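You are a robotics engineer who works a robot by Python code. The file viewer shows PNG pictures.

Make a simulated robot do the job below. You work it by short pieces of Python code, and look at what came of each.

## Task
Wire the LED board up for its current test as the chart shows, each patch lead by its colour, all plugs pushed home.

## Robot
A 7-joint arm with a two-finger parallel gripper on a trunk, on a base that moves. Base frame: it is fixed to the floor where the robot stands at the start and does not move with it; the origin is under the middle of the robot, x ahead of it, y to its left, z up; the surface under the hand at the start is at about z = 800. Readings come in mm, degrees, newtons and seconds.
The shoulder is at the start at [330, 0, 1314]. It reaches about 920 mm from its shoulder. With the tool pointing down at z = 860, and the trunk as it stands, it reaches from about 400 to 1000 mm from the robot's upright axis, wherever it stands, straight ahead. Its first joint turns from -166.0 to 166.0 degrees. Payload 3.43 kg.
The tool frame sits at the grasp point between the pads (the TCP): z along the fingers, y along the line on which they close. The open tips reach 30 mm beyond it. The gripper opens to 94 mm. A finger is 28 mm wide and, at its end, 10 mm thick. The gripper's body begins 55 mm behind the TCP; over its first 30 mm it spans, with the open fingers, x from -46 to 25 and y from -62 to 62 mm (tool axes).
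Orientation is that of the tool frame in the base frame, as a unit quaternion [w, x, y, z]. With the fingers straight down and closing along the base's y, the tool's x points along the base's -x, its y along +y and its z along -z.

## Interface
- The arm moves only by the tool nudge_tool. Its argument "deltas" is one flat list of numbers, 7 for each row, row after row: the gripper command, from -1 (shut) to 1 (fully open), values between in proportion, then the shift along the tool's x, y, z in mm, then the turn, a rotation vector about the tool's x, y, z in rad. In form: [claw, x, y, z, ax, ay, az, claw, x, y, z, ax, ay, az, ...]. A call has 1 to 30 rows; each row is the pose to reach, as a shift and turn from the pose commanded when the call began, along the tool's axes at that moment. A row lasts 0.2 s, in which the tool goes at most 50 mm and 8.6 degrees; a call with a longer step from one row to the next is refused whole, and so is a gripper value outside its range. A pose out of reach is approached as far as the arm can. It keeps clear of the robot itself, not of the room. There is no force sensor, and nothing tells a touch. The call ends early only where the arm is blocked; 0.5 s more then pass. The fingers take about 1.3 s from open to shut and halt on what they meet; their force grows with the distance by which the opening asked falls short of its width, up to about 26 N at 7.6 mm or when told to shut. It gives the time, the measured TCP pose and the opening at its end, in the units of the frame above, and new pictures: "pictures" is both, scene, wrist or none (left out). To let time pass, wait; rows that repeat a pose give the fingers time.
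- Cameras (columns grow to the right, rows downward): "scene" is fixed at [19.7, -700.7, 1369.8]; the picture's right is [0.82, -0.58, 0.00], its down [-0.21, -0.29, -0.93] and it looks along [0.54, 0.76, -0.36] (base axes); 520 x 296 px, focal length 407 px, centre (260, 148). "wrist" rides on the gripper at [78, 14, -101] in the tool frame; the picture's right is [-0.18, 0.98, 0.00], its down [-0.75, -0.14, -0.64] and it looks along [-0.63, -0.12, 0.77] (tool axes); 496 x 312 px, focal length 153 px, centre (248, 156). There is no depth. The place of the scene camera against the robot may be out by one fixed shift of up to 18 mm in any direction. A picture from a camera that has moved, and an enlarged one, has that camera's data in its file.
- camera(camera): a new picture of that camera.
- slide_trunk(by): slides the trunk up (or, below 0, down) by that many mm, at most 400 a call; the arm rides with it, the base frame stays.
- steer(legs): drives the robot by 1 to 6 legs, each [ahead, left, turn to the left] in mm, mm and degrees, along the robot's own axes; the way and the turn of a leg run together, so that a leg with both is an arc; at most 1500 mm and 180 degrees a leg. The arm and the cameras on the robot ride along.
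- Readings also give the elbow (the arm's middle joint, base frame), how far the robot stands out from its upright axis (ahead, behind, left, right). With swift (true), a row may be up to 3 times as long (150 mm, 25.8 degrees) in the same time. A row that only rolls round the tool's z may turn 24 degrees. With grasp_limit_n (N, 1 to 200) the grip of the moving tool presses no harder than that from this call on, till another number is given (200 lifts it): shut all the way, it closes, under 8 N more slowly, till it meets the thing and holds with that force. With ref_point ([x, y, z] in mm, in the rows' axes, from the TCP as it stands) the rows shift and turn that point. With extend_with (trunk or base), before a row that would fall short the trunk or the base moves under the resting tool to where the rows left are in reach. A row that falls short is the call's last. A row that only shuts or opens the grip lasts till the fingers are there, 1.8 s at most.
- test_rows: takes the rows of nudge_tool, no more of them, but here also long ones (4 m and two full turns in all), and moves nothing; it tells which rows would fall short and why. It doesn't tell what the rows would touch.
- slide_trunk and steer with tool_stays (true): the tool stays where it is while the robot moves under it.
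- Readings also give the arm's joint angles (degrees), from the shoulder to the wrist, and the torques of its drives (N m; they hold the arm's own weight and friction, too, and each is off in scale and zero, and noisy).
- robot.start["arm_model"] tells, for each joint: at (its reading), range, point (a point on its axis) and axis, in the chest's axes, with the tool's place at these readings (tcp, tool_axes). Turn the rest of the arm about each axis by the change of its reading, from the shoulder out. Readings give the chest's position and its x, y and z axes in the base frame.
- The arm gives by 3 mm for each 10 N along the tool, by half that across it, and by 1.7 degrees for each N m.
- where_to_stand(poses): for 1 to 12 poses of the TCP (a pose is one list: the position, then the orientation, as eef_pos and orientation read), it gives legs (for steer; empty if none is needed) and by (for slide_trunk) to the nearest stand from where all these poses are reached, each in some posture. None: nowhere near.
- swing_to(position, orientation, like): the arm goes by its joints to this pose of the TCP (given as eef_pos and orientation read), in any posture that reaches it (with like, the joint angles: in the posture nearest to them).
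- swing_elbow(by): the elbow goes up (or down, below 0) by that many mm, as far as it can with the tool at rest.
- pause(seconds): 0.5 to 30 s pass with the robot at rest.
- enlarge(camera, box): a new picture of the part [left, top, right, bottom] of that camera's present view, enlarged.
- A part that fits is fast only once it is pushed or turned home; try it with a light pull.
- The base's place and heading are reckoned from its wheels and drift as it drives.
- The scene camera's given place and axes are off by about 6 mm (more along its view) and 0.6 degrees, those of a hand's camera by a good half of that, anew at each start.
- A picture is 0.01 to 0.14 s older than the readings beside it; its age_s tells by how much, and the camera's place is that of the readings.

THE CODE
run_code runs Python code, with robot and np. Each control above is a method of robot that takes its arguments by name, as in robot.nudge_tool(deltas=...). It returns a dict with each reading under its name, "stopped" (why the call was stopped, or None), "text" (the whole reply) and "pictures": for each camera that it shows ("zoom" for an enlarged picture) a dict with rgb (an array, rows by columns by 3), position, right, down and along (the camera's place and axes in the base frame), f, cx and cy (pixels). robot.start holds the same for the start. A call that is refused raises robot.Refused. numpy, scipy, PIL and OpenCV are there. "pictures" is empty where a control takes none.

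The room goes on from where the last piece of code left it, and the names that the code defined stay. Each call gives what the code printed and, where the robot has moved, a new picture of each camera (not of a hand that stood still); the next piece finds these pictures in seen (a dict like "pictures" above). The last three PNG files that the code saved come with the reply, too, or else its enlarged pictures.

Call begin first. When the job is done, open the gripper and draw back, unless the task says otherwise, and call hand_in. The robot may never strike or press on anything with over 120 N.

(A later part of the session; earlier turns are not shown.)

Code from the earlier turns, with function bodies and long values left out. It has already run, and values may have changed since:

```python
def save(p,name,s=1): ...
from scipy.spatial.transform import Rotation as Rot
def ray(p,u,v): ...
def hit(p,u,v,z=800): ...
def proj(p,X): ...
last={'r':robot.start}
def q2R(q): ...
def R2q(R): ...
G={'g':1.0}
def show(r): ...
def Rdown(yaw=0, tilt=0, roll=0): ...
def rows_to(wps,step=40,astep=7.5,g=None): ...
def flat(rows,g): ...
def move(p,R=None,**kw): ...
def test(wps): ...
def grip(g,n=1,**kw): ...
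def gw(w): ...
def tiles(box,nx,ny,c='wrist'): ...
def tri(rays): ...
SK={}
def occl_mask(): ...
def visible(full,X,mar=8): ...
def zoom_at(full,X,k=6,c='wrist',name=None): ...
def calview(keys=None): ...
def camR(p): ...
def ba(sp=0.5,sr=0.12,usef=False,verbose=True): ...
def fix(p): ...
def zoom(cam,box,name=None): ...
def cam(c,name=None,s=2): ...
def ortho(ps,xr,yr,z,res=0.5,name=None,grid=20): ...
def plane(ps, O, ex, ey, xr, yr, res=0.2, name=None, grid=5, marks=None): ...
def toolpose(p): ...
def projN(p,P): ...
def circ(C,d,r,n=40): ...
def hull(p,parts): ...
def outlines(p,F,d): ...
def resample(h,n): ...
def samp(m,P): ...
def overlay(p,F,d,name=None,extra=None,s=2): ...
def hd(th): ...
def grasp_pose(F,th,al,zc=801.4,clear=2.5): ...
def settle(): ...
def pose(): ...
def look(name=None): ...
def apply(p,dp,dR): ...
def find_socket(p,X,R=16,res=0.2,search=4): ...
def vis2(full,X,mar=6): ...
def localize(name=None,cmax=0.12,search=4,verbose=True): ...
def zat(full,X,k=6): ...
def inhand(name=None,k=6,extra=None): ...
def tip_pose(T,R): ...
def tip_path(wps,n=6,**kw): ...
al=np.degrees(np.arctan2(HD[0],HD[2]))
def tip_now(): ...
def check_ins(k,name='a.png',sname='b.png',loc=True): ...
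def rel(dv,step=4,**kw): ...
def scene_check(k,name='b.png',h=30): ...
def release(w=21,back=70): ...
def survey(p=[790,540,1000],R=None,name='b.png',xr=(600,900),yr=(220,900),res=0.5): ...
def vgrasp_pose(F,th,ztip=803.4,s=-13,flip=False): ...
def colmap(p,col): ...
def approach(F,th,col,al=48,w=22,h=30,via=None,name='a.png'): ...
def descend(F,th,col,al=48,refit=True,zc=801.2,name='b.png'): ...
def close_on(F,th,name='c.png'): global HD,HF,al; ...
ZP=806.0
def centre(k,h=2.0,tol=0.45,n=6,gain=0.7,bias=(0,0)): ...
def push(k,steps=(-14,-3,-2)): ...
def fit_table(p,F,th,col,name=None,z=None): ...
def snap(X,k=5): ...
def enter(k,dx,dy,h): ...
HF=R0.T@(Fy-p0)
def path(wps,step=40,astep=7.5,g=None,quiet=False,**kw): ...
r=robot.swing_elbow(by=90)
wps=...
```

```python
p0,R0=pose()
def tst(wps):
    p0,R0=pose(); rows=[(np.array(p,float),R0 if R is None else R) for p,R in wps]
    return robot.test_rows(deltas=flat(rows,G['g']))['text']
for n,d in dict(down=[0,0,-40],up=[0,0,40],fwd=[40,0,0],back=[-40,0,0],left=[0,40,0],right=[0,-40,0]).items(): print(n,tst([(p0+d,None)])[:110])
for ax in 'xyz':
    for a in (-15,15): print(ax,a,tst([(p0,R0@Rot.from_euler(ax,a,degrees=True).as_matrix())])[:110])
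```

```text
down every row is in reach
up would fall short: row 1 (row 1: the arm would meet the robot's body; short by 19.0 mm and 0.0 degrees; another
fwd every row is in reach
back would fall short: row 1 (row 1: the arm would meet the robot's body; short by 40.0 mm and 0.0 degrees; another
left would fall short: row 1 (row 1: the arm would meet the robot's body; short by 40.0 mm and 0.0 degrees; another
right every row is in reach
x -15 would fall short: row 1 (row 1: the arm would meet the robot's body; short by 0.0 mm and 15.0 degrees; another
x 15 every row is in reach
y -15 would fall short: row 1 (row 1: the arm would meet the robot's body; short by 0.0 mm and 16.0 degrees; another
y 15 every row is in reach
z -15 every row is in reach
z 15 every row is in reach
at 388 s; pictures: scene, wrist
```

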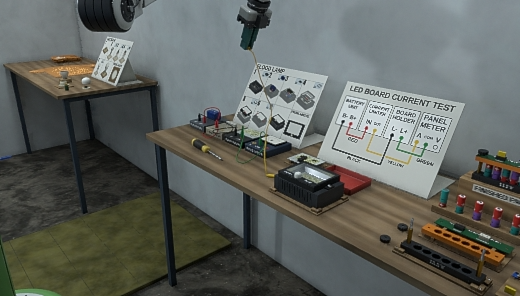

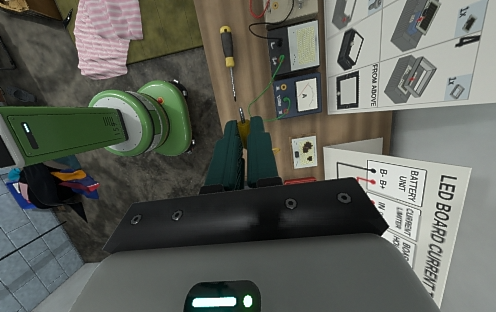

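```python
r=robot.slide_trunk(by=80,tool_stays=True); last['r']=r; show(r)
wps=[([757,430,1200],Rdown(-85,-25)),([755,480,1170],Rdown(-85,-25)),([745,580,1100],Rdown(-85,-22)),([735,670,1000],Rdown(-85,-12))]
print(tst(wps))
```

```text
t 389.8 pos [757.2, 410.1, 1224.8] q [-0.154, 0.657, 0.725, 0.138] w 10.6 stop None
   J [-41.3, 97.1, 93.8, 103.4, -86.8, -106.7, 23.8] elb [633.3, 629.6, 1452.3] base [0.8, 412.0, 0.3] chest [331.2, 413.3, 1407.1]
every row is in reach
at 390 s; pictures: scene, wrist
```

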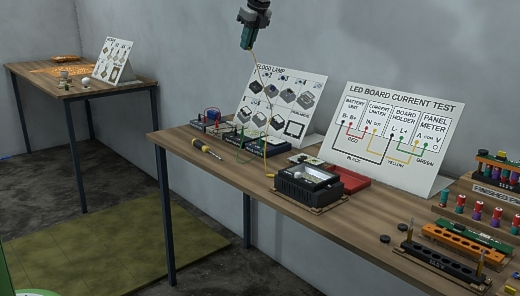

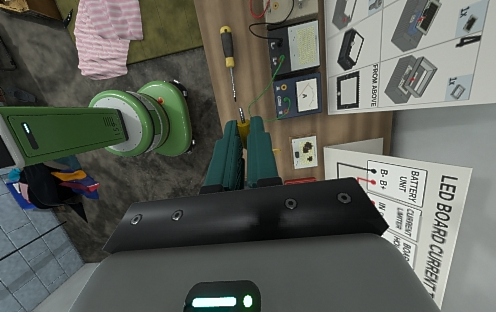

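```python
r=path(wps,step=12,astep=4)
if not r['stopped']:
    r=robot.slide_trunk(by=-90,tool_stays=True); last['r']=r; show(r)
    zoom_at(cam('scene'),[760,480,860],2.6,'scene','a.png')
    wps=[([725,730,905],Rdown(-85,-4)),([720,752,850],Rdown(-85,0))]; print(tst(wps))
    r=path(wps,step=10,astep=4)
    zoom_at(cam('scene'),[760,480,830],2.6,'scene','b.png');
```

```text
SHORT time_s: 391.4
eef_pos: [757.3, 431.2, 1201.1]
orientation: [-0.157, 0.658, 0.722, 0.146]
width: 10.6
joint angles: [-43.9, 89.5, 92.1, 104.3, -78.2, -110.5, 26.1]
joint torques: [0.41, 13.17, -10.54, 0.64, -0.62, -0.62, 0.21]
elbow: [624.2, 644.4, 1410.8]
out of reach, approached as far as the arm can: row 4 (row 4: the arm would meet the robot's body; short by 11.0 mm and 0.0 degrees)
joints allow a turn about the tool's z of: [0.0, -200.0]
trunk travel left (down, up): [-602.0, 8.0]
robot x, y, heading: [0.8, 412.0, 0.3]
stands out: [870.0, 450.0, 300.0, 290.0]
chest position: [330.9, 412.8, 1415.7]
chest axes: [[1.0, 0.0003, -0.0002], [-0.0003, 1.0, -0.0001], [0.0002, 0.0001, 1.0]]
t 391.4 pos [757.3, 431.2, 1201.1] q [-0.157, 0.658, 0.722, 0.146] w 10.6 stop short
   J [-43.9, 89.5, 92.1, 104.3, -78.2, -110.5, 26.1] elb [624.2, 644.4, 1410.8] base [0.8, 412.0, 0.3] chest [330.9, 412.8, 1415.7]
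at 391 s; pictures: scene, wrist
```

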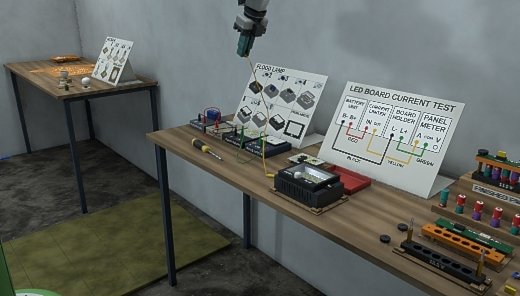

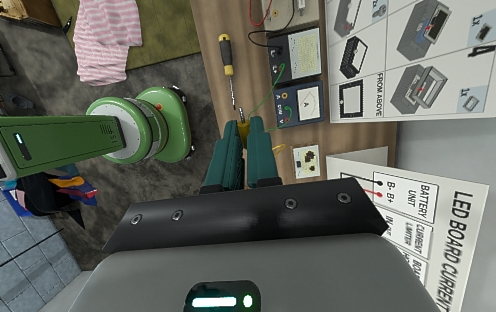

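```python
def fine(wps,step=25,astep=7):
    rows=rows_to(wps,step,astep)[:30]; return robot.test_rows(deltas=flat(rows,G['g']))['text']
wps=[([757,440,1195],Rdown(-85,-45)),([755,490,1165],Rdown(-85,-48)),([745,590,1095],Rdown(-85,-42)),([735,680,995],Rdown(-85,-25))]
t_=fine(wps); print(t_)
if t_.startswith('every'):
    r=path(wps,step=12,astep=4)
    zoom_at(cam('scene'),[760,480,860],2.6,'scene','a.png')
```

```text
would fall short: row 11, 13, 14, 15, 16, 17 (row 11: the arm would meet the robot's body; short by 24.0 mm and 1.0 degrees; another posture of the arm reaches the last pose; with extend_with the robot looks for a place from which the rows are in reach)
at 395 s; pictures: scene, wrist
```

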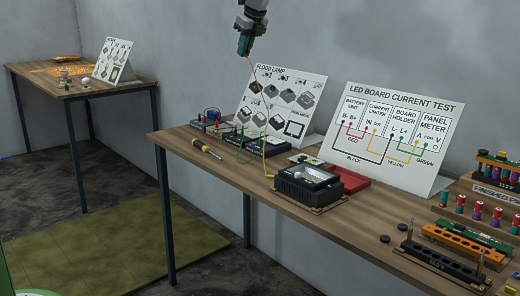

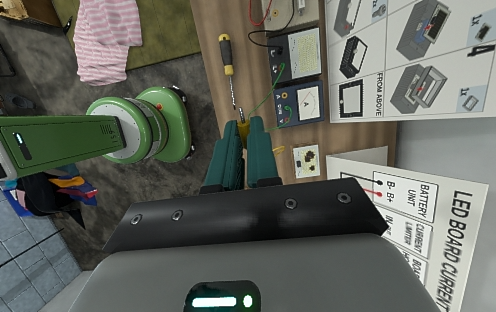

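```python
ok=[]
for yaw in (-85,-110,-60):
    for tilt in (-45,-25):
        for roll in (15,30):
            Rr=Rdown(yaw,tilt,roll)
            wps=[([765,436,1195],Rr),([765,490,1165],Rr),([750,590,1095],Rr),([735,680,995],Rdown((yaw-85)/2,tilt*0.6,roll*0.6)),([725,730,905],Rdown(-85,-4))]
            t_=fine(wps,28,8); print(yaw,tilt,roll,t_[:80])
            if t_.startswith('every'): ok.append(wps)
```

```text
-85 -45 15 would fall short: row 14, 15, 16, 17, 18, 19, 20, 21 (row 14: the arm would meet
-85 -45 30 would fall short: row 15, 17, 18, 19, 20, 21, 22 (row 15: the arm would meet the
-85 -25 15 every row is in reach
-85 -25 30 every row is in reach
-110 -45 15 would fall short: row 15, 16, 17, 18, 19, 20, 21 (row 15: the arm would meet the
-110 -45 30 would fall short: row 15, 17, 18, 19, 20, 21, 22 (row 15: the arm would meet the
-110 -25 15 every row is in reach
-110 -25 30 would fall short: row 13, 14, 15, 16, 17, 18, 19, 20, 21 (row 13: the arm would 
-60 -45 15 would fall short: row 15, 17, 18, 19, 20, 21, 22, 23 (row 15: the arm would meet
-60 -45 30 would fall short: row 18 (row 18: the arm would meet the robot's body; short by 
-60 -25 15 every row is in reach
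-60 -25 30 every row is in reach
at 398 s; pictures: scene, wrist
```

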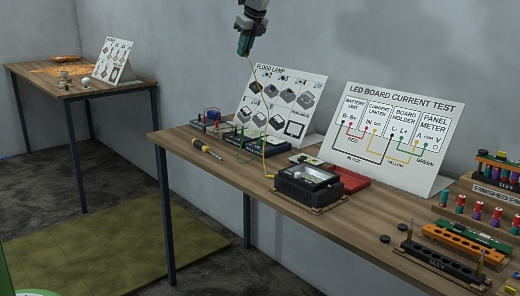

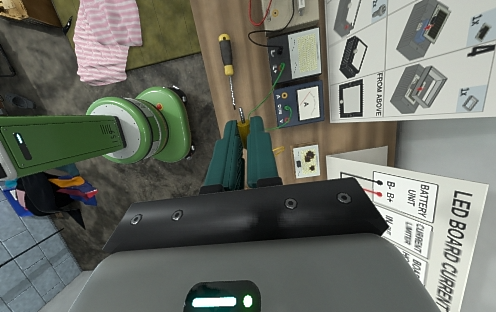

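```python
Rr=Rdown(-85,-25,18)
wps=[([765,440,1195],Rr),([765,495,1165],Rr),([750,595,1095],Rr),([735,685,995],Rdown(-85,-15,11))]
r=path(wps,step=22,astep=6)
zoom_at(cam('scene'),[760,480,860],2.6,'scene','a.png');
```

```text
t 402.9 pos [735.1, 686.3, 996.0] q [-0.162, 0.658, 0.735, 0.02] w 10.6 stop None
   J [-69.5, 76.7, 108.1, 79.5, -69.0, -85.8, 67.4] elb [487.4, 736.4, 1318.0] base [0.8, 412.0, 0.3] chest [331.1, 414.2, 1416.2]
at 403 s; pictures: scene, wrist, a.png
```

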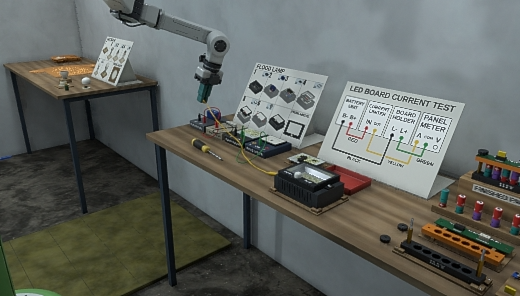

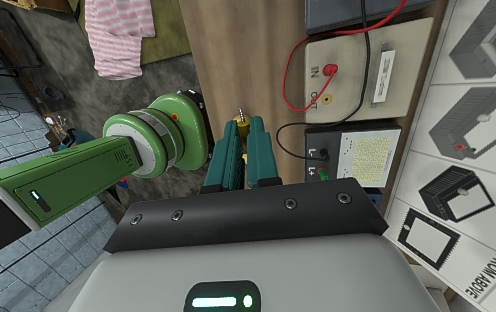

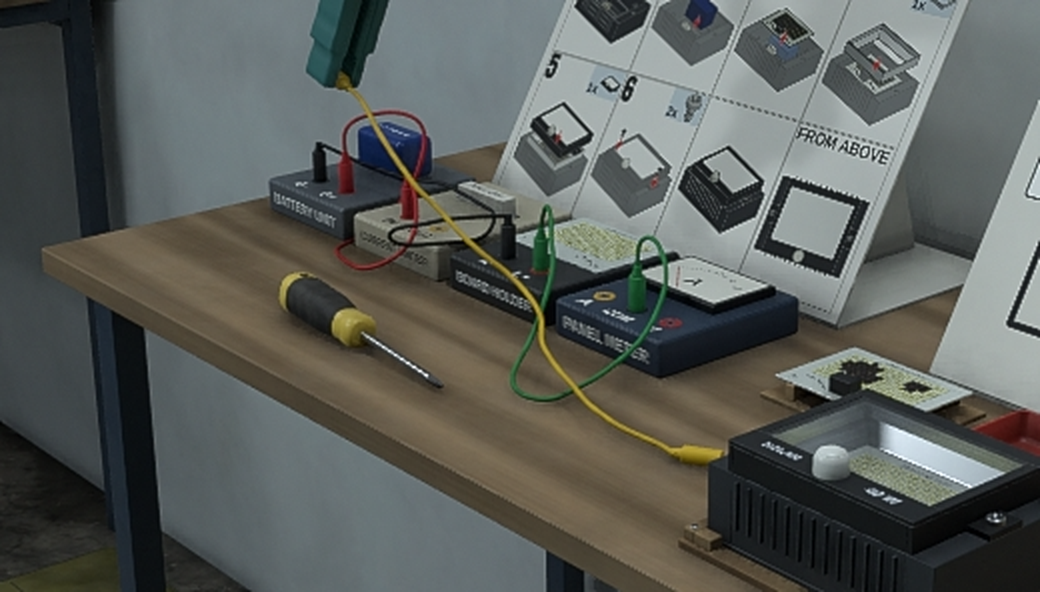

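```python
r=robot.slide_trunk(by=-98,tool_stays=True); last['r']=r; show(r)
R=Rdown(-85,0)
wps=[([725,735,905],Rdown(-85,-4)),([718,762,850],R)]; print(fine(wps))
r=path(wps,step=12,astep=4); full=localize()
r=move([718,760,832.5],R,step=5); full=localize()
grip(gw(22),3); grip(gw(40),5); inhand('a.png',3)
p0,R0=pose(); move(p0+[0,0,110],None,step=20,quiet=True)
T=survey([790,530,1060],Rdown(15,-10),xr=(620,900),yr=(220,840),res=0.48)
zoom_at(cam('scene'),[760,520,830],3,'scene','c.png');
```

```text
t 404.9 pos [734.7, 688.5, 996.1] q [-0.162, 0.658, 0.735, 0.02] w 10.6 stop None
   J [-71.1, 82.6, 104.8, 85.3, -73.7, -90.6, 66.4] elb [479.5, 748.8, 1292.0] base [0.8, 412.0, 0.3] chest [331.3, 413.7, 1349.6]
every row is in reach
t 408.3 pos [717.5, 758.6, 848.9] q [0.001, 0.676, 0.737, 0.0] w 10.6 stop None
   J [-81.6, 66.6, 105.2, 66.2, -73.4, -67.5, 94.1] elb [414.0, 738.4, 1192.2] base [0.8, 412.0, 0.3] chest [330.7, 413.2, 1346.3]
loc [('OUT', np.float64(0.04))] [ 1.   -0.21 -0.7   0.   -0.01  0.01] cost 0.0 TCP [716.73 758.95 849.62]
t 409.7 pos [718.2, 761.8, 832.0] q [0.001, 0.676, 0.737, 0.0] w 10.6 stop None
   J [-80.7, 64.9, 105.2, 63.2, -72.8, -66.2, 95.6] elb [422.3, 736.5, 1180.9] base [0.8, 412.0, 0.3] chest [330.8, 413.2, 1346.3]
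loc [] [ 0.83  0.49 -0.18  0.    0.    0.  ] cost 0.0 TCP [717.37 761.31 832.18]
width 21.6 None
width 39.6 None
t 417.6 pos [792.2, 531.3, 1059.0] q [-0.089, -0.133, 0.987, -0.011] w 94.1 stop None
   J [-60.3, 76.9, 88.9, 86.4, -83.5, -98.0, -41.9] elb [542.0, 709.6, 1261.4] base [0.8, 412.0, 0.3] chest [330.0, 414.5, 1344.6]
at 418 s; pictures: scene, wrist, a.png, b.png, c.png
```

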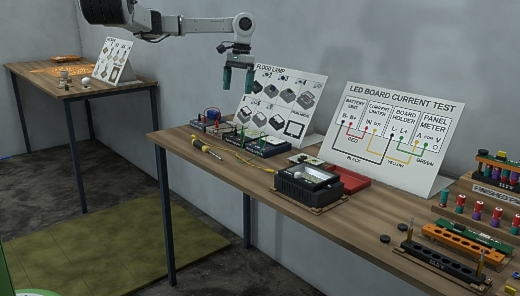

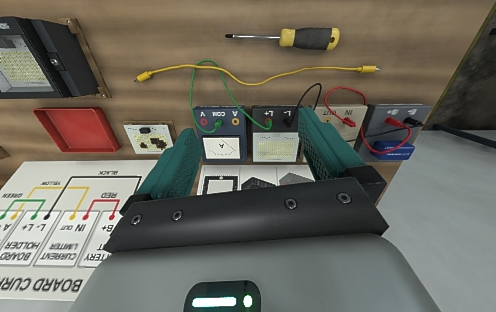

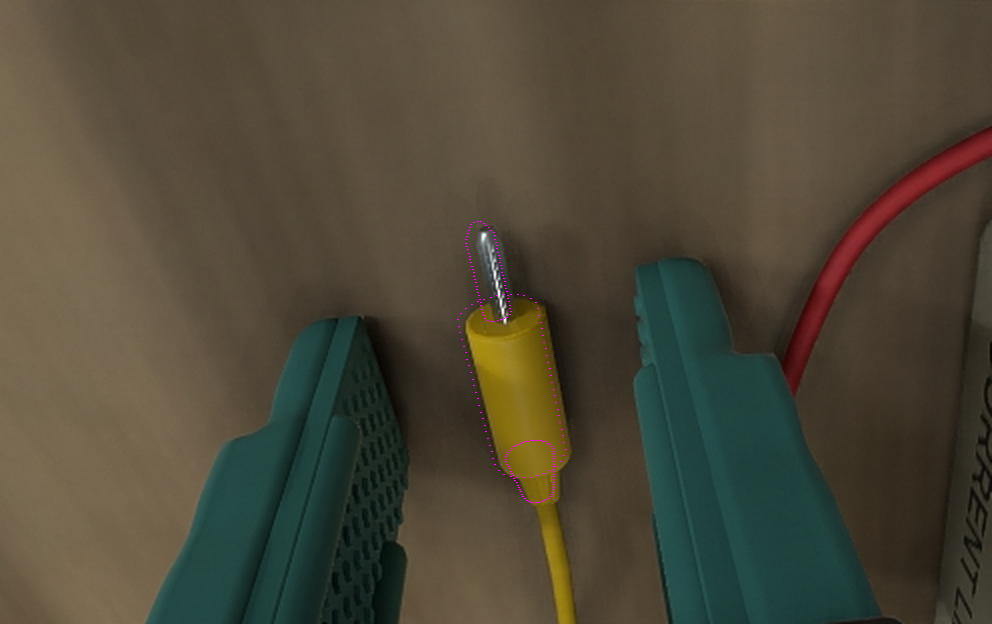

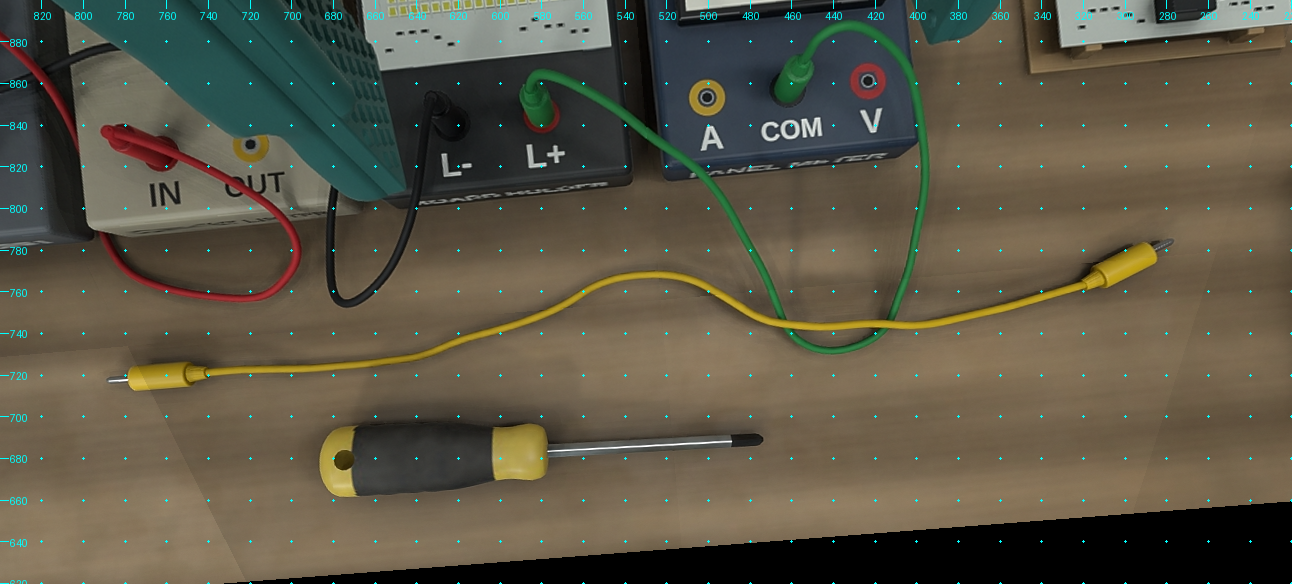

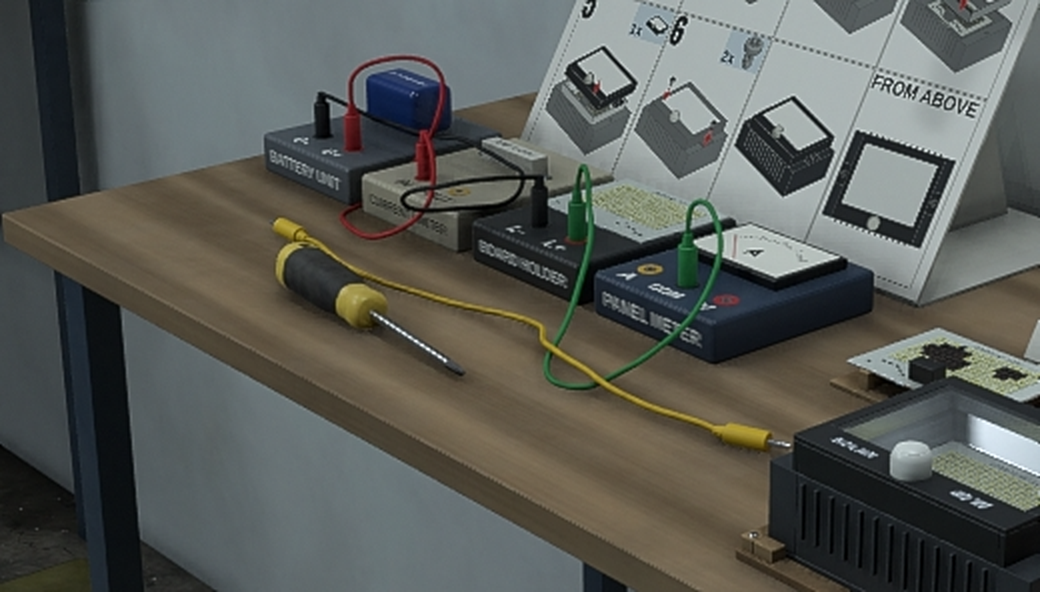

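```python
r=robot.slide_trunk(by=-28); last['r']=r
Fy,thy=approach(np.array([718.3,774,ZP]),95,'yellow',w=25,via=[([750,660,1010],Rdown(-35,-25))])
Fy,thy=descend(Fy,thy,'yellow',zc=801.0)
zoom_at(cam('scene'),[750,700,840],6,'scene','c.png');
```

```text
t 423.0 pos [721.7, 738.8, 862.7] q [-0.264, 0.631, 0.688, 0.243] w 25.3 stop None
   J [-65.9, 78.6, 121.1, 85.4, -44.0, -84.5, 47.5] elb [504.3, 727.1, 1226.4] base [0.8, 412.0, 0.3] chest [331.2, 414.2, 1316.2]
loc [] [ 1.   -0.57  0.74  0.    0.    0.  ] cost 0.0 TCP [720.7  739.37 861.96]
plug F [717.69, 771.87, 806.0] heading 95.2 score 0.36
loc [] [ 0.44 -0.27  0.28  0.    0.    0.  ] cost 0.0 TCP [720.86 740.17 838.22]
plug F [717.03, 771.72, 806.0] heading 95.1 score 0.43
loc [] [0.49 0.37 0.58 0.   0.   0.  ] cost 0.0 TCP [719.91 739.53 833.62]
left to go [0.07, -0.65, -0.96] corner [718.9 749.2 802. ]
at 425 s; pictures: scene, wrist, a.png, b.png, c.png
```

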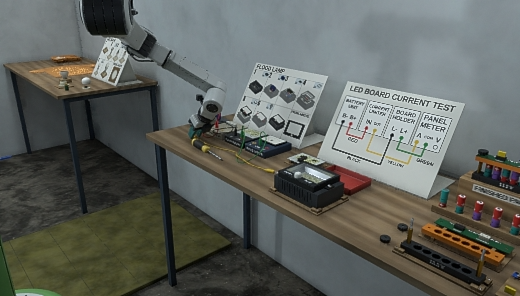

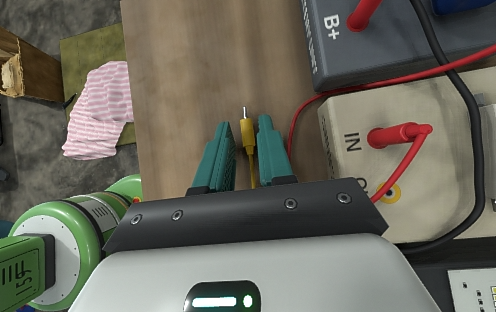

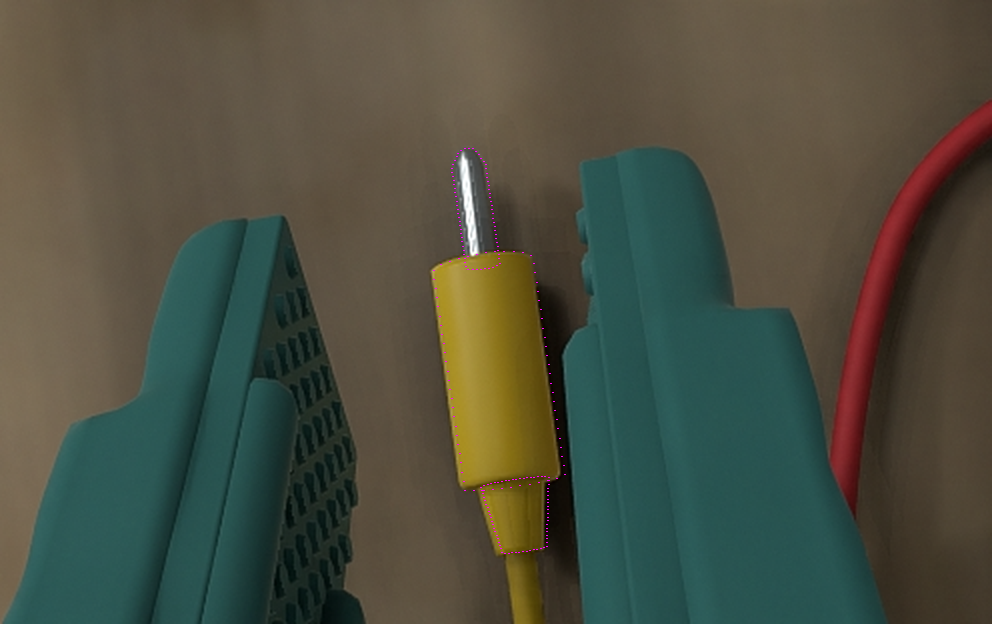

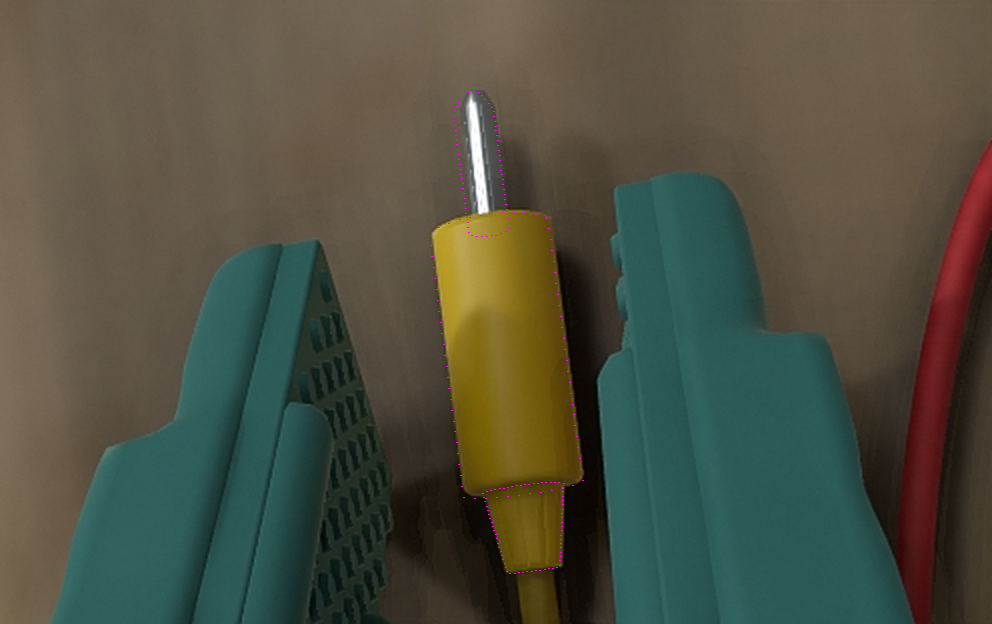

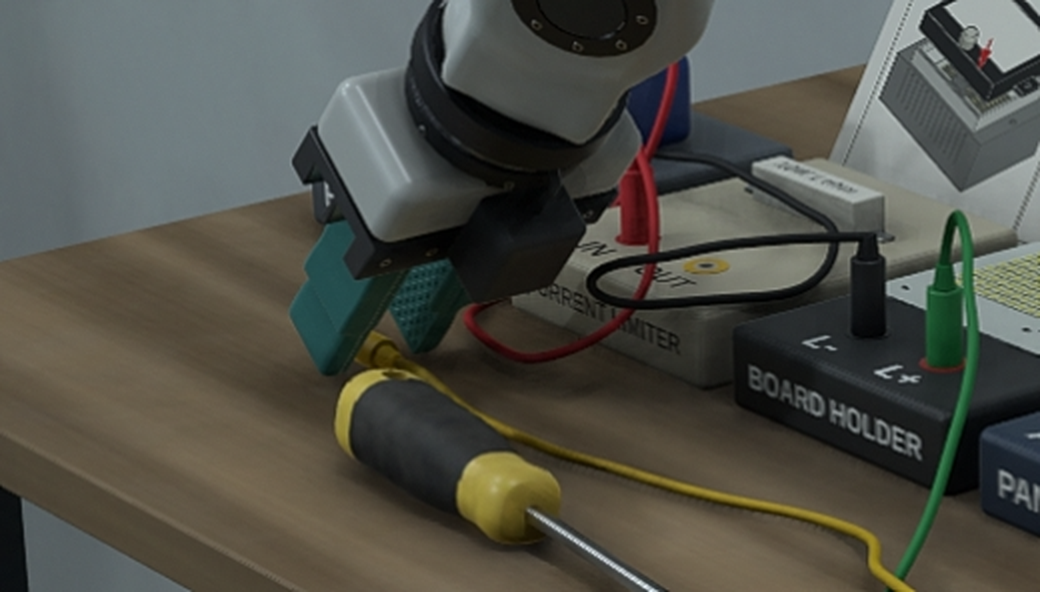

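```python
rel([0,-0.9,-0.9]); full=localize(); z=zat(full,Fy-8*hd(thy),5); Fy,thy=fit_table(z,Fy,thy,'yellow')
close_on(Fy,thy,'a.png')
p0,R0=pose()
r=path([(p0+[-3,-5,60],None)],step=12,quiet=True)
k='OUT'; Ri=Rdown(6,al)
r=tip_path([([720,735,920],Rdown(-60,-10)),([750,705,935],Rdown(-20,30)),([800,700,925],Ri),([836,705,890],Ri)],step=15,astep=6)
check_ins(k,'b.png',sname=None)
zoom_at(cam('scene'),[780,560,860],3,'scene','c.png');
```

```text
loc [] [-0.17  0.08  0.54  0.    0.    0.  ] cost 0.0 TCP [720.67 738.42 831.06]
plug F [718.63, 771.51, 806.0] heading 94.0 score 0.42
width 10.7 None
loc [] [-0.15 -0.25  0.48  0.    0.    0.  ] cost 0.0 TCP [719.55 737.95 830.62]
HF [8.45, 2.2, 40.71] [0.743, 0.022, 0.669]
t 435.4 pos [809.9, 702.4, 937.4] q [0.407, -0.051, 0.912, 0.024] w 10.7 stop None
   J [-98.6, 47.4, 88.0, 95.9, -47.1, -47.3, -0.8] elb [326.7, 690.3, 1069.3] base [0.8, 412.0, 0.3] chest [331.0, 413.8, 1318.3]
loc [('A', np.float64(0.03))] [ 0.49 -0.31 -0.16  0.03 -0.01  0.06] cost 0.4 TCP [810.07 703.43 937.41]
tip-socket [12.24, 1.31, 60.03] dir [0.003, 0.003, -1.0]
at 436 s; pictures: scene, wrist, a.png, b.png, c.png
```

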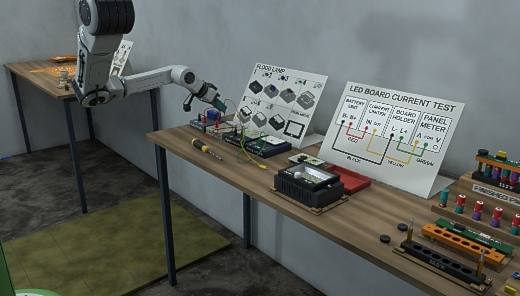

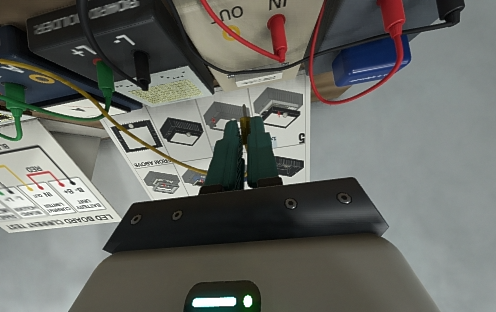

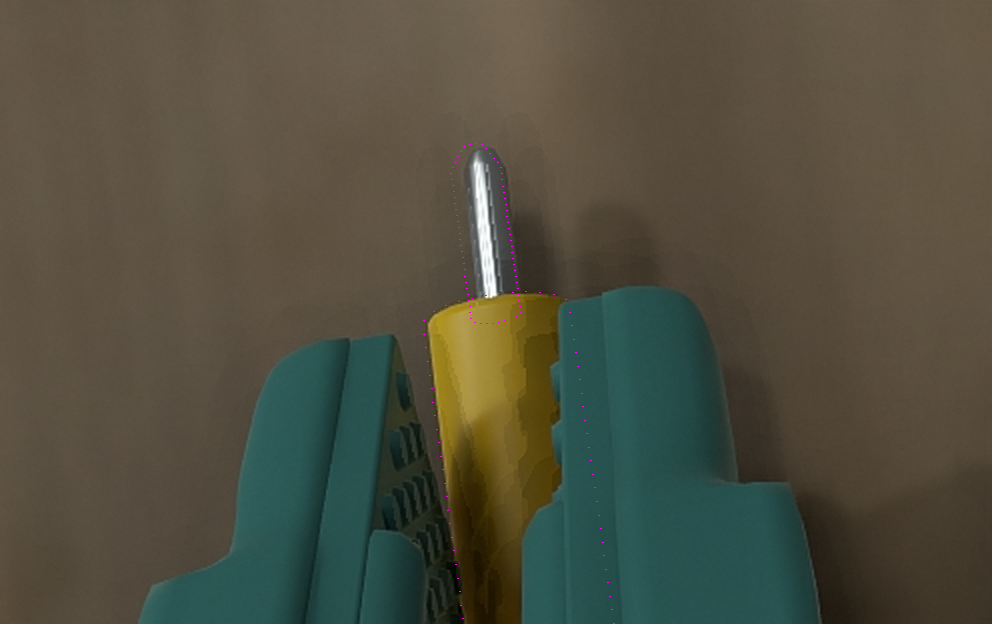

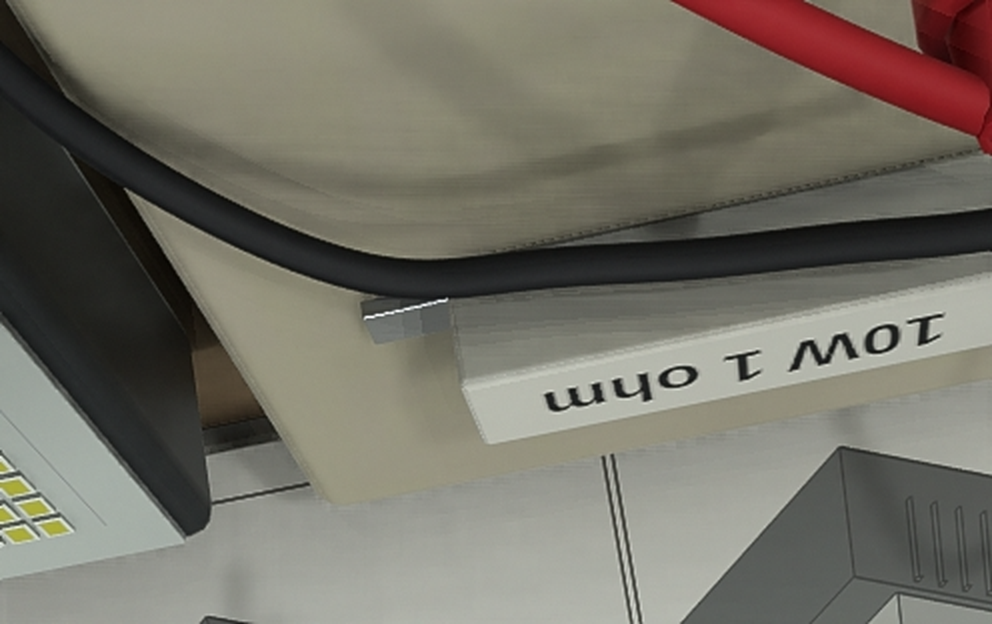

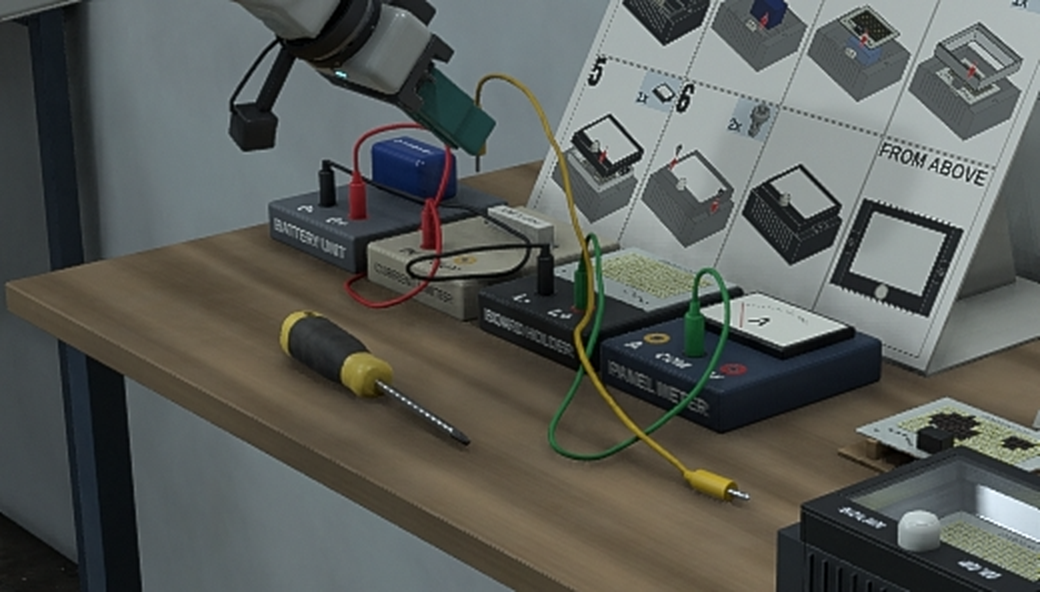

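```python
HF[1]=0.3
r=tip_path([(SK[k]+[14,1.5,8],Ri)],step=8,quiet=True)
r=tip_path([(SK[k]+[0,0,6],Ri)],step=4,quiet=True)
check_ins(k,sname=None); scene_check(k)
zoom_at(cam('scene'),[800,680,850],6,'scene','c.png');
```

```text
loc [] [ 0.31 -0.41 -0.5   0.    0.    0.  ] cost 0.0 TCP [797.29 702.31 884.1 ]
tip-socket [-0.49, 0.15, 6.75] dir [0.004, 0.002, -1.0]
scene mm per px (10x): 0.0695
at 443 s; pictures: scene, wrist, a.png, b.png, c.png
```

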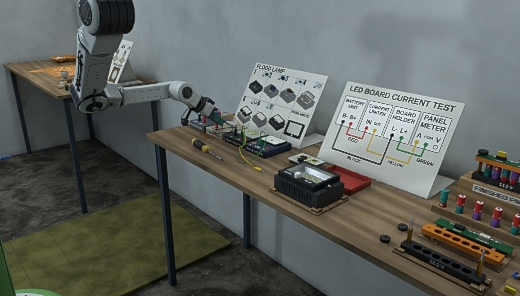

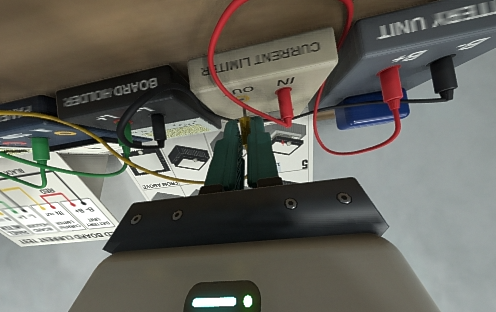

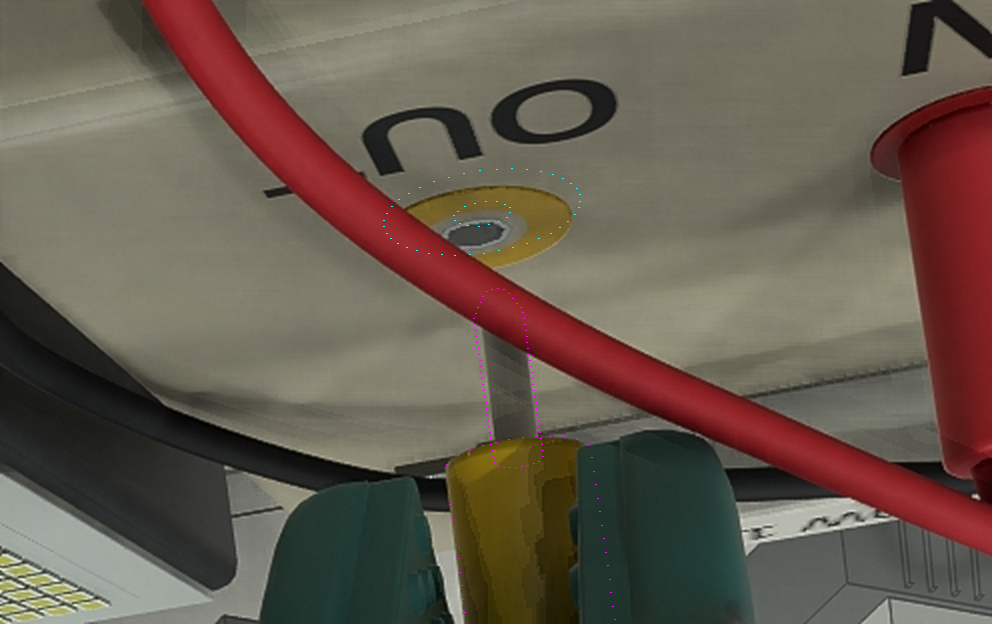

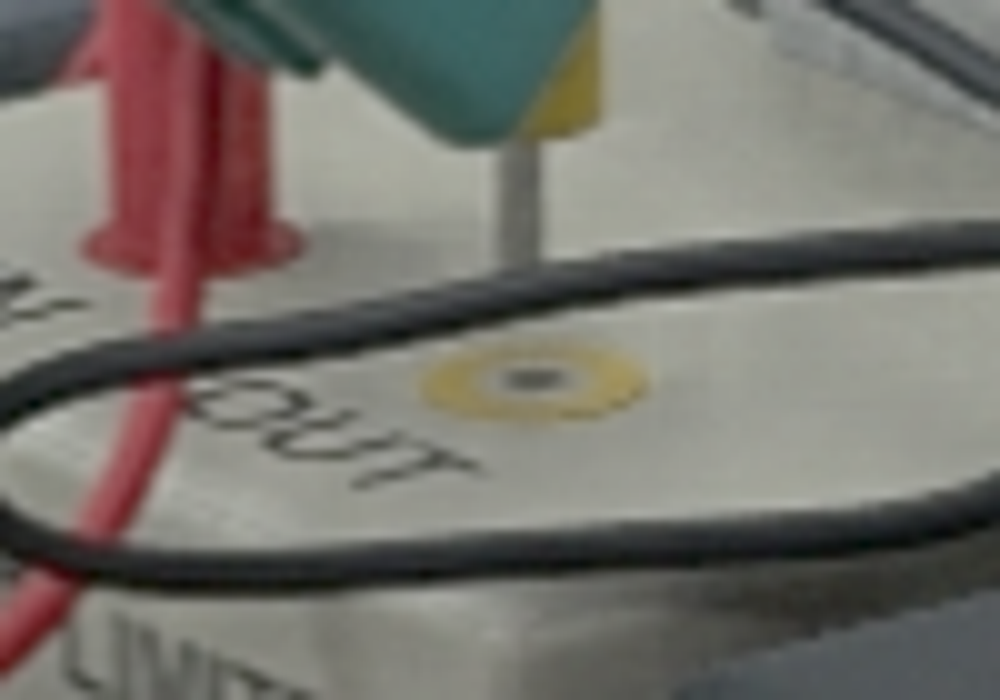

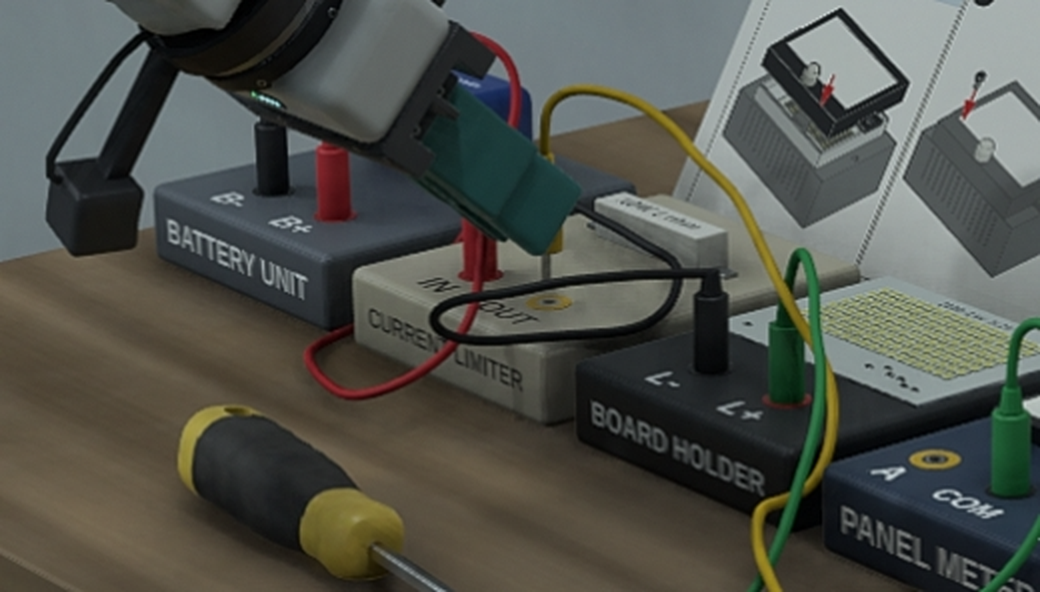

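```python
rel([0.15,-1.3,-3.3],step=2)
check_ins(k,sname=None); scene_check(k)
```

```text
loc [('A', np.float64(0.12)), ('V', np.float64(0.14))] [ 0.13 -3.1   0.32  0.16  0.04  0.21] cost 7.1 TCP [797.62 699.6  878.99]
tip-socket [-0.18, -2.34, 1.64] dir [0.004, 0.005, -1.0]
scene mm per px (10x): 0.0695
at 445 s; pictures: scene, wrist, a.png, b.png
```

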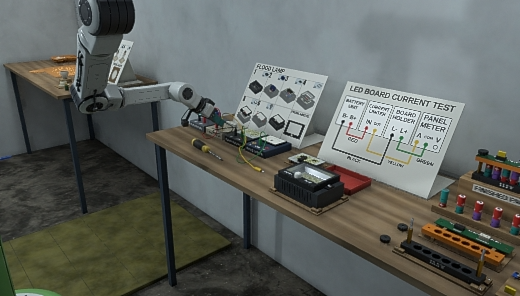

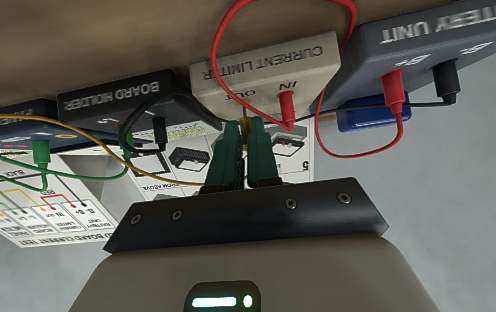

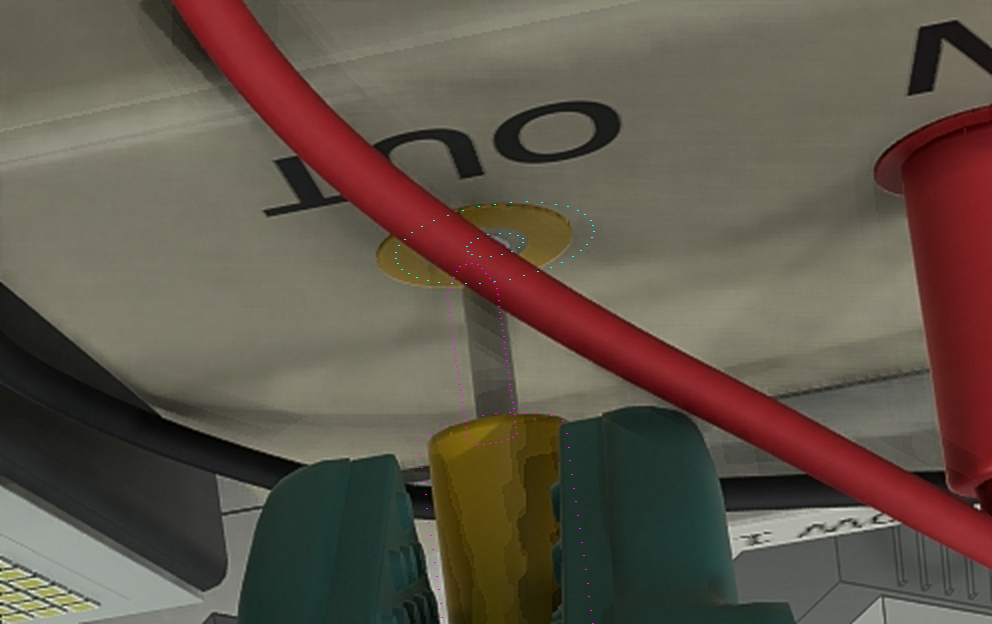

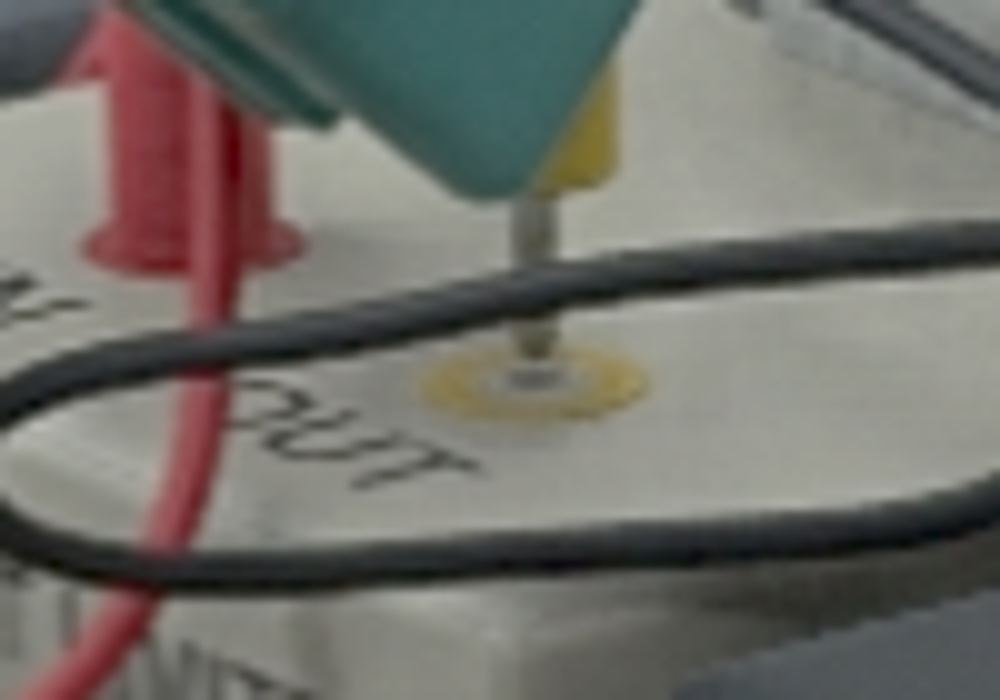

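```python
def check2(k):
    full=look(); T,d=tip_now(); print('tip-socket (readings)',np.round(T-SK[k],2).tolist())
    zoom_at(full,SK[k]+[0,0,6],6,name='a.png'); scene_check(k)
look(); p0,R0=pose()
r=path([(p0+[-0.3,-0.35,-0.5],None),(p0+[-0.3,-0.35,-8],None)],step=2,quiet=True); print(r['joint torques'],r['stopped'])
check2(k)
```

```text
[-0.35, 9.17, -5.85, 5.3, -0.83, -0.05, 0.17] None
tip-socket (readings) [0.57, -0.99, -3.47]
scene mm per px (10x): 0.0695
at 446 s; pictures: scene, wrist, a.png, b.png
```

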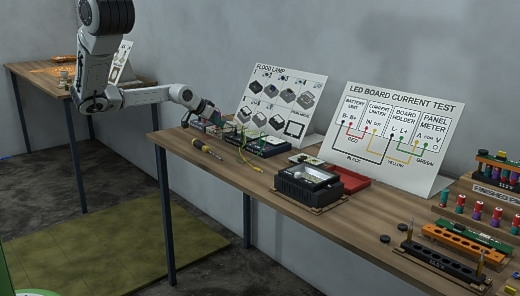

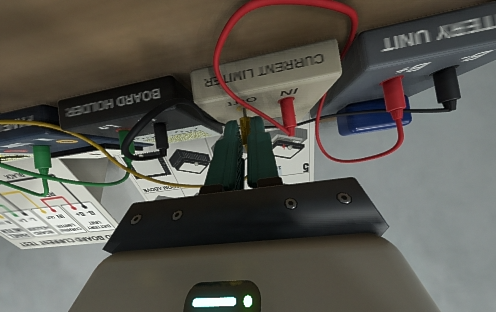

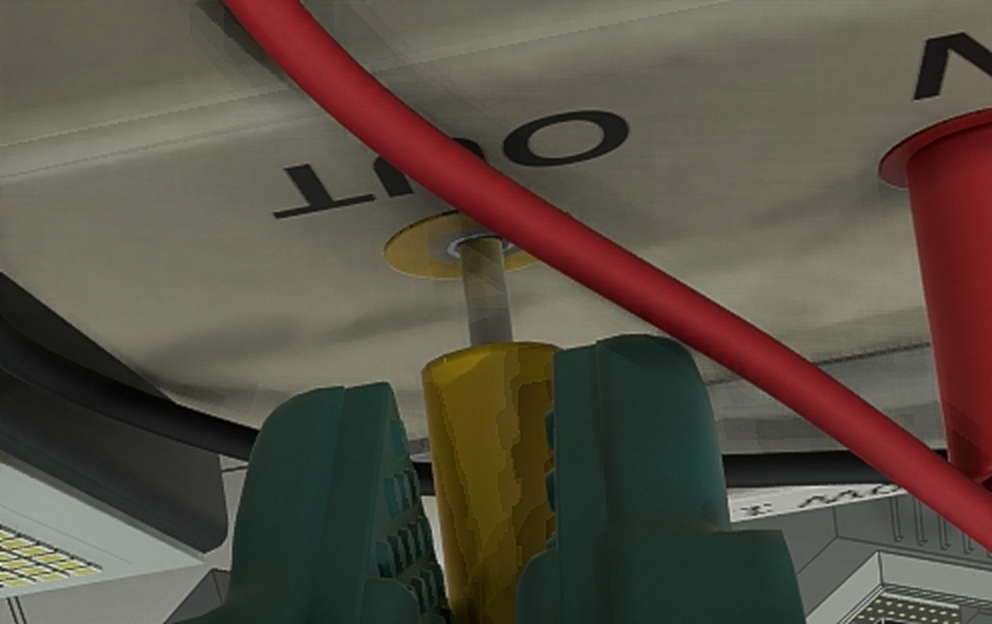

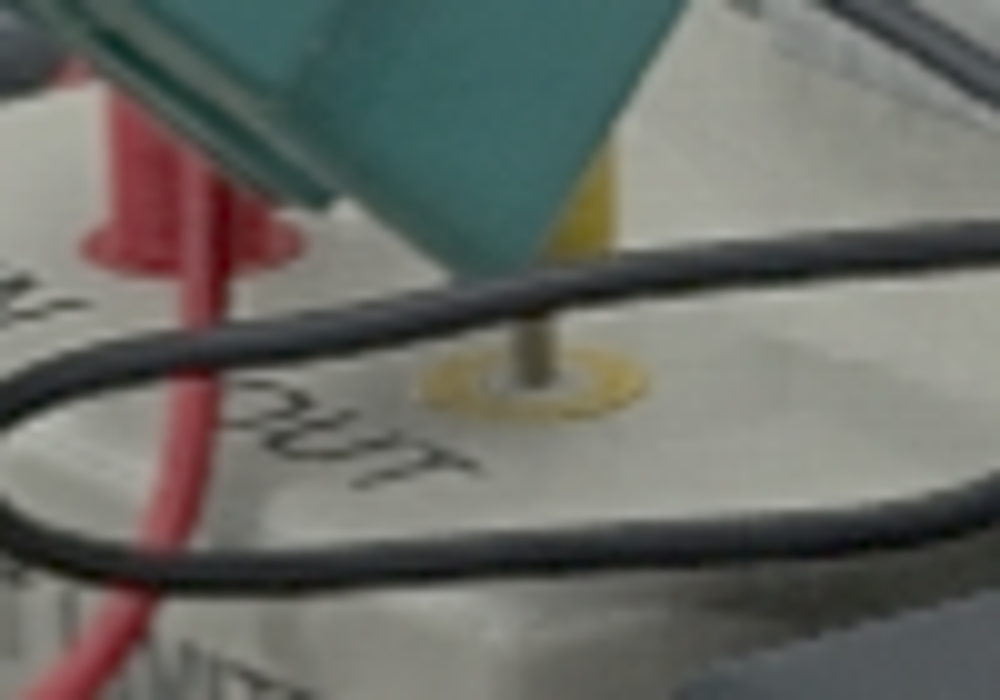

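```python
for s_ in (-13,-3):
    r=rel([0,0,s_],step=2); look(); print(s_,np.round(tip_now()[0]-SK[k],2).tolist(),r['joint torques'],r['stopped'])
check2(k)
```

```text
-13 [-0.46, 0.86, -14.18] [-0.18, 7.33, -2.42, 2.31, -0.25, -1.57, 0.05] None
-3 [0.22, -0.36, -14.1] [0.25, 6.97, -0.5, 1.01, -0.1, -2.27, 0.15] None
tip-socket (readings) [0.22, -0.36, -14.1]
scene mm per px (10x): 0.0695
at 449 s; pictures: scene, wrist, a.png, b.png
```

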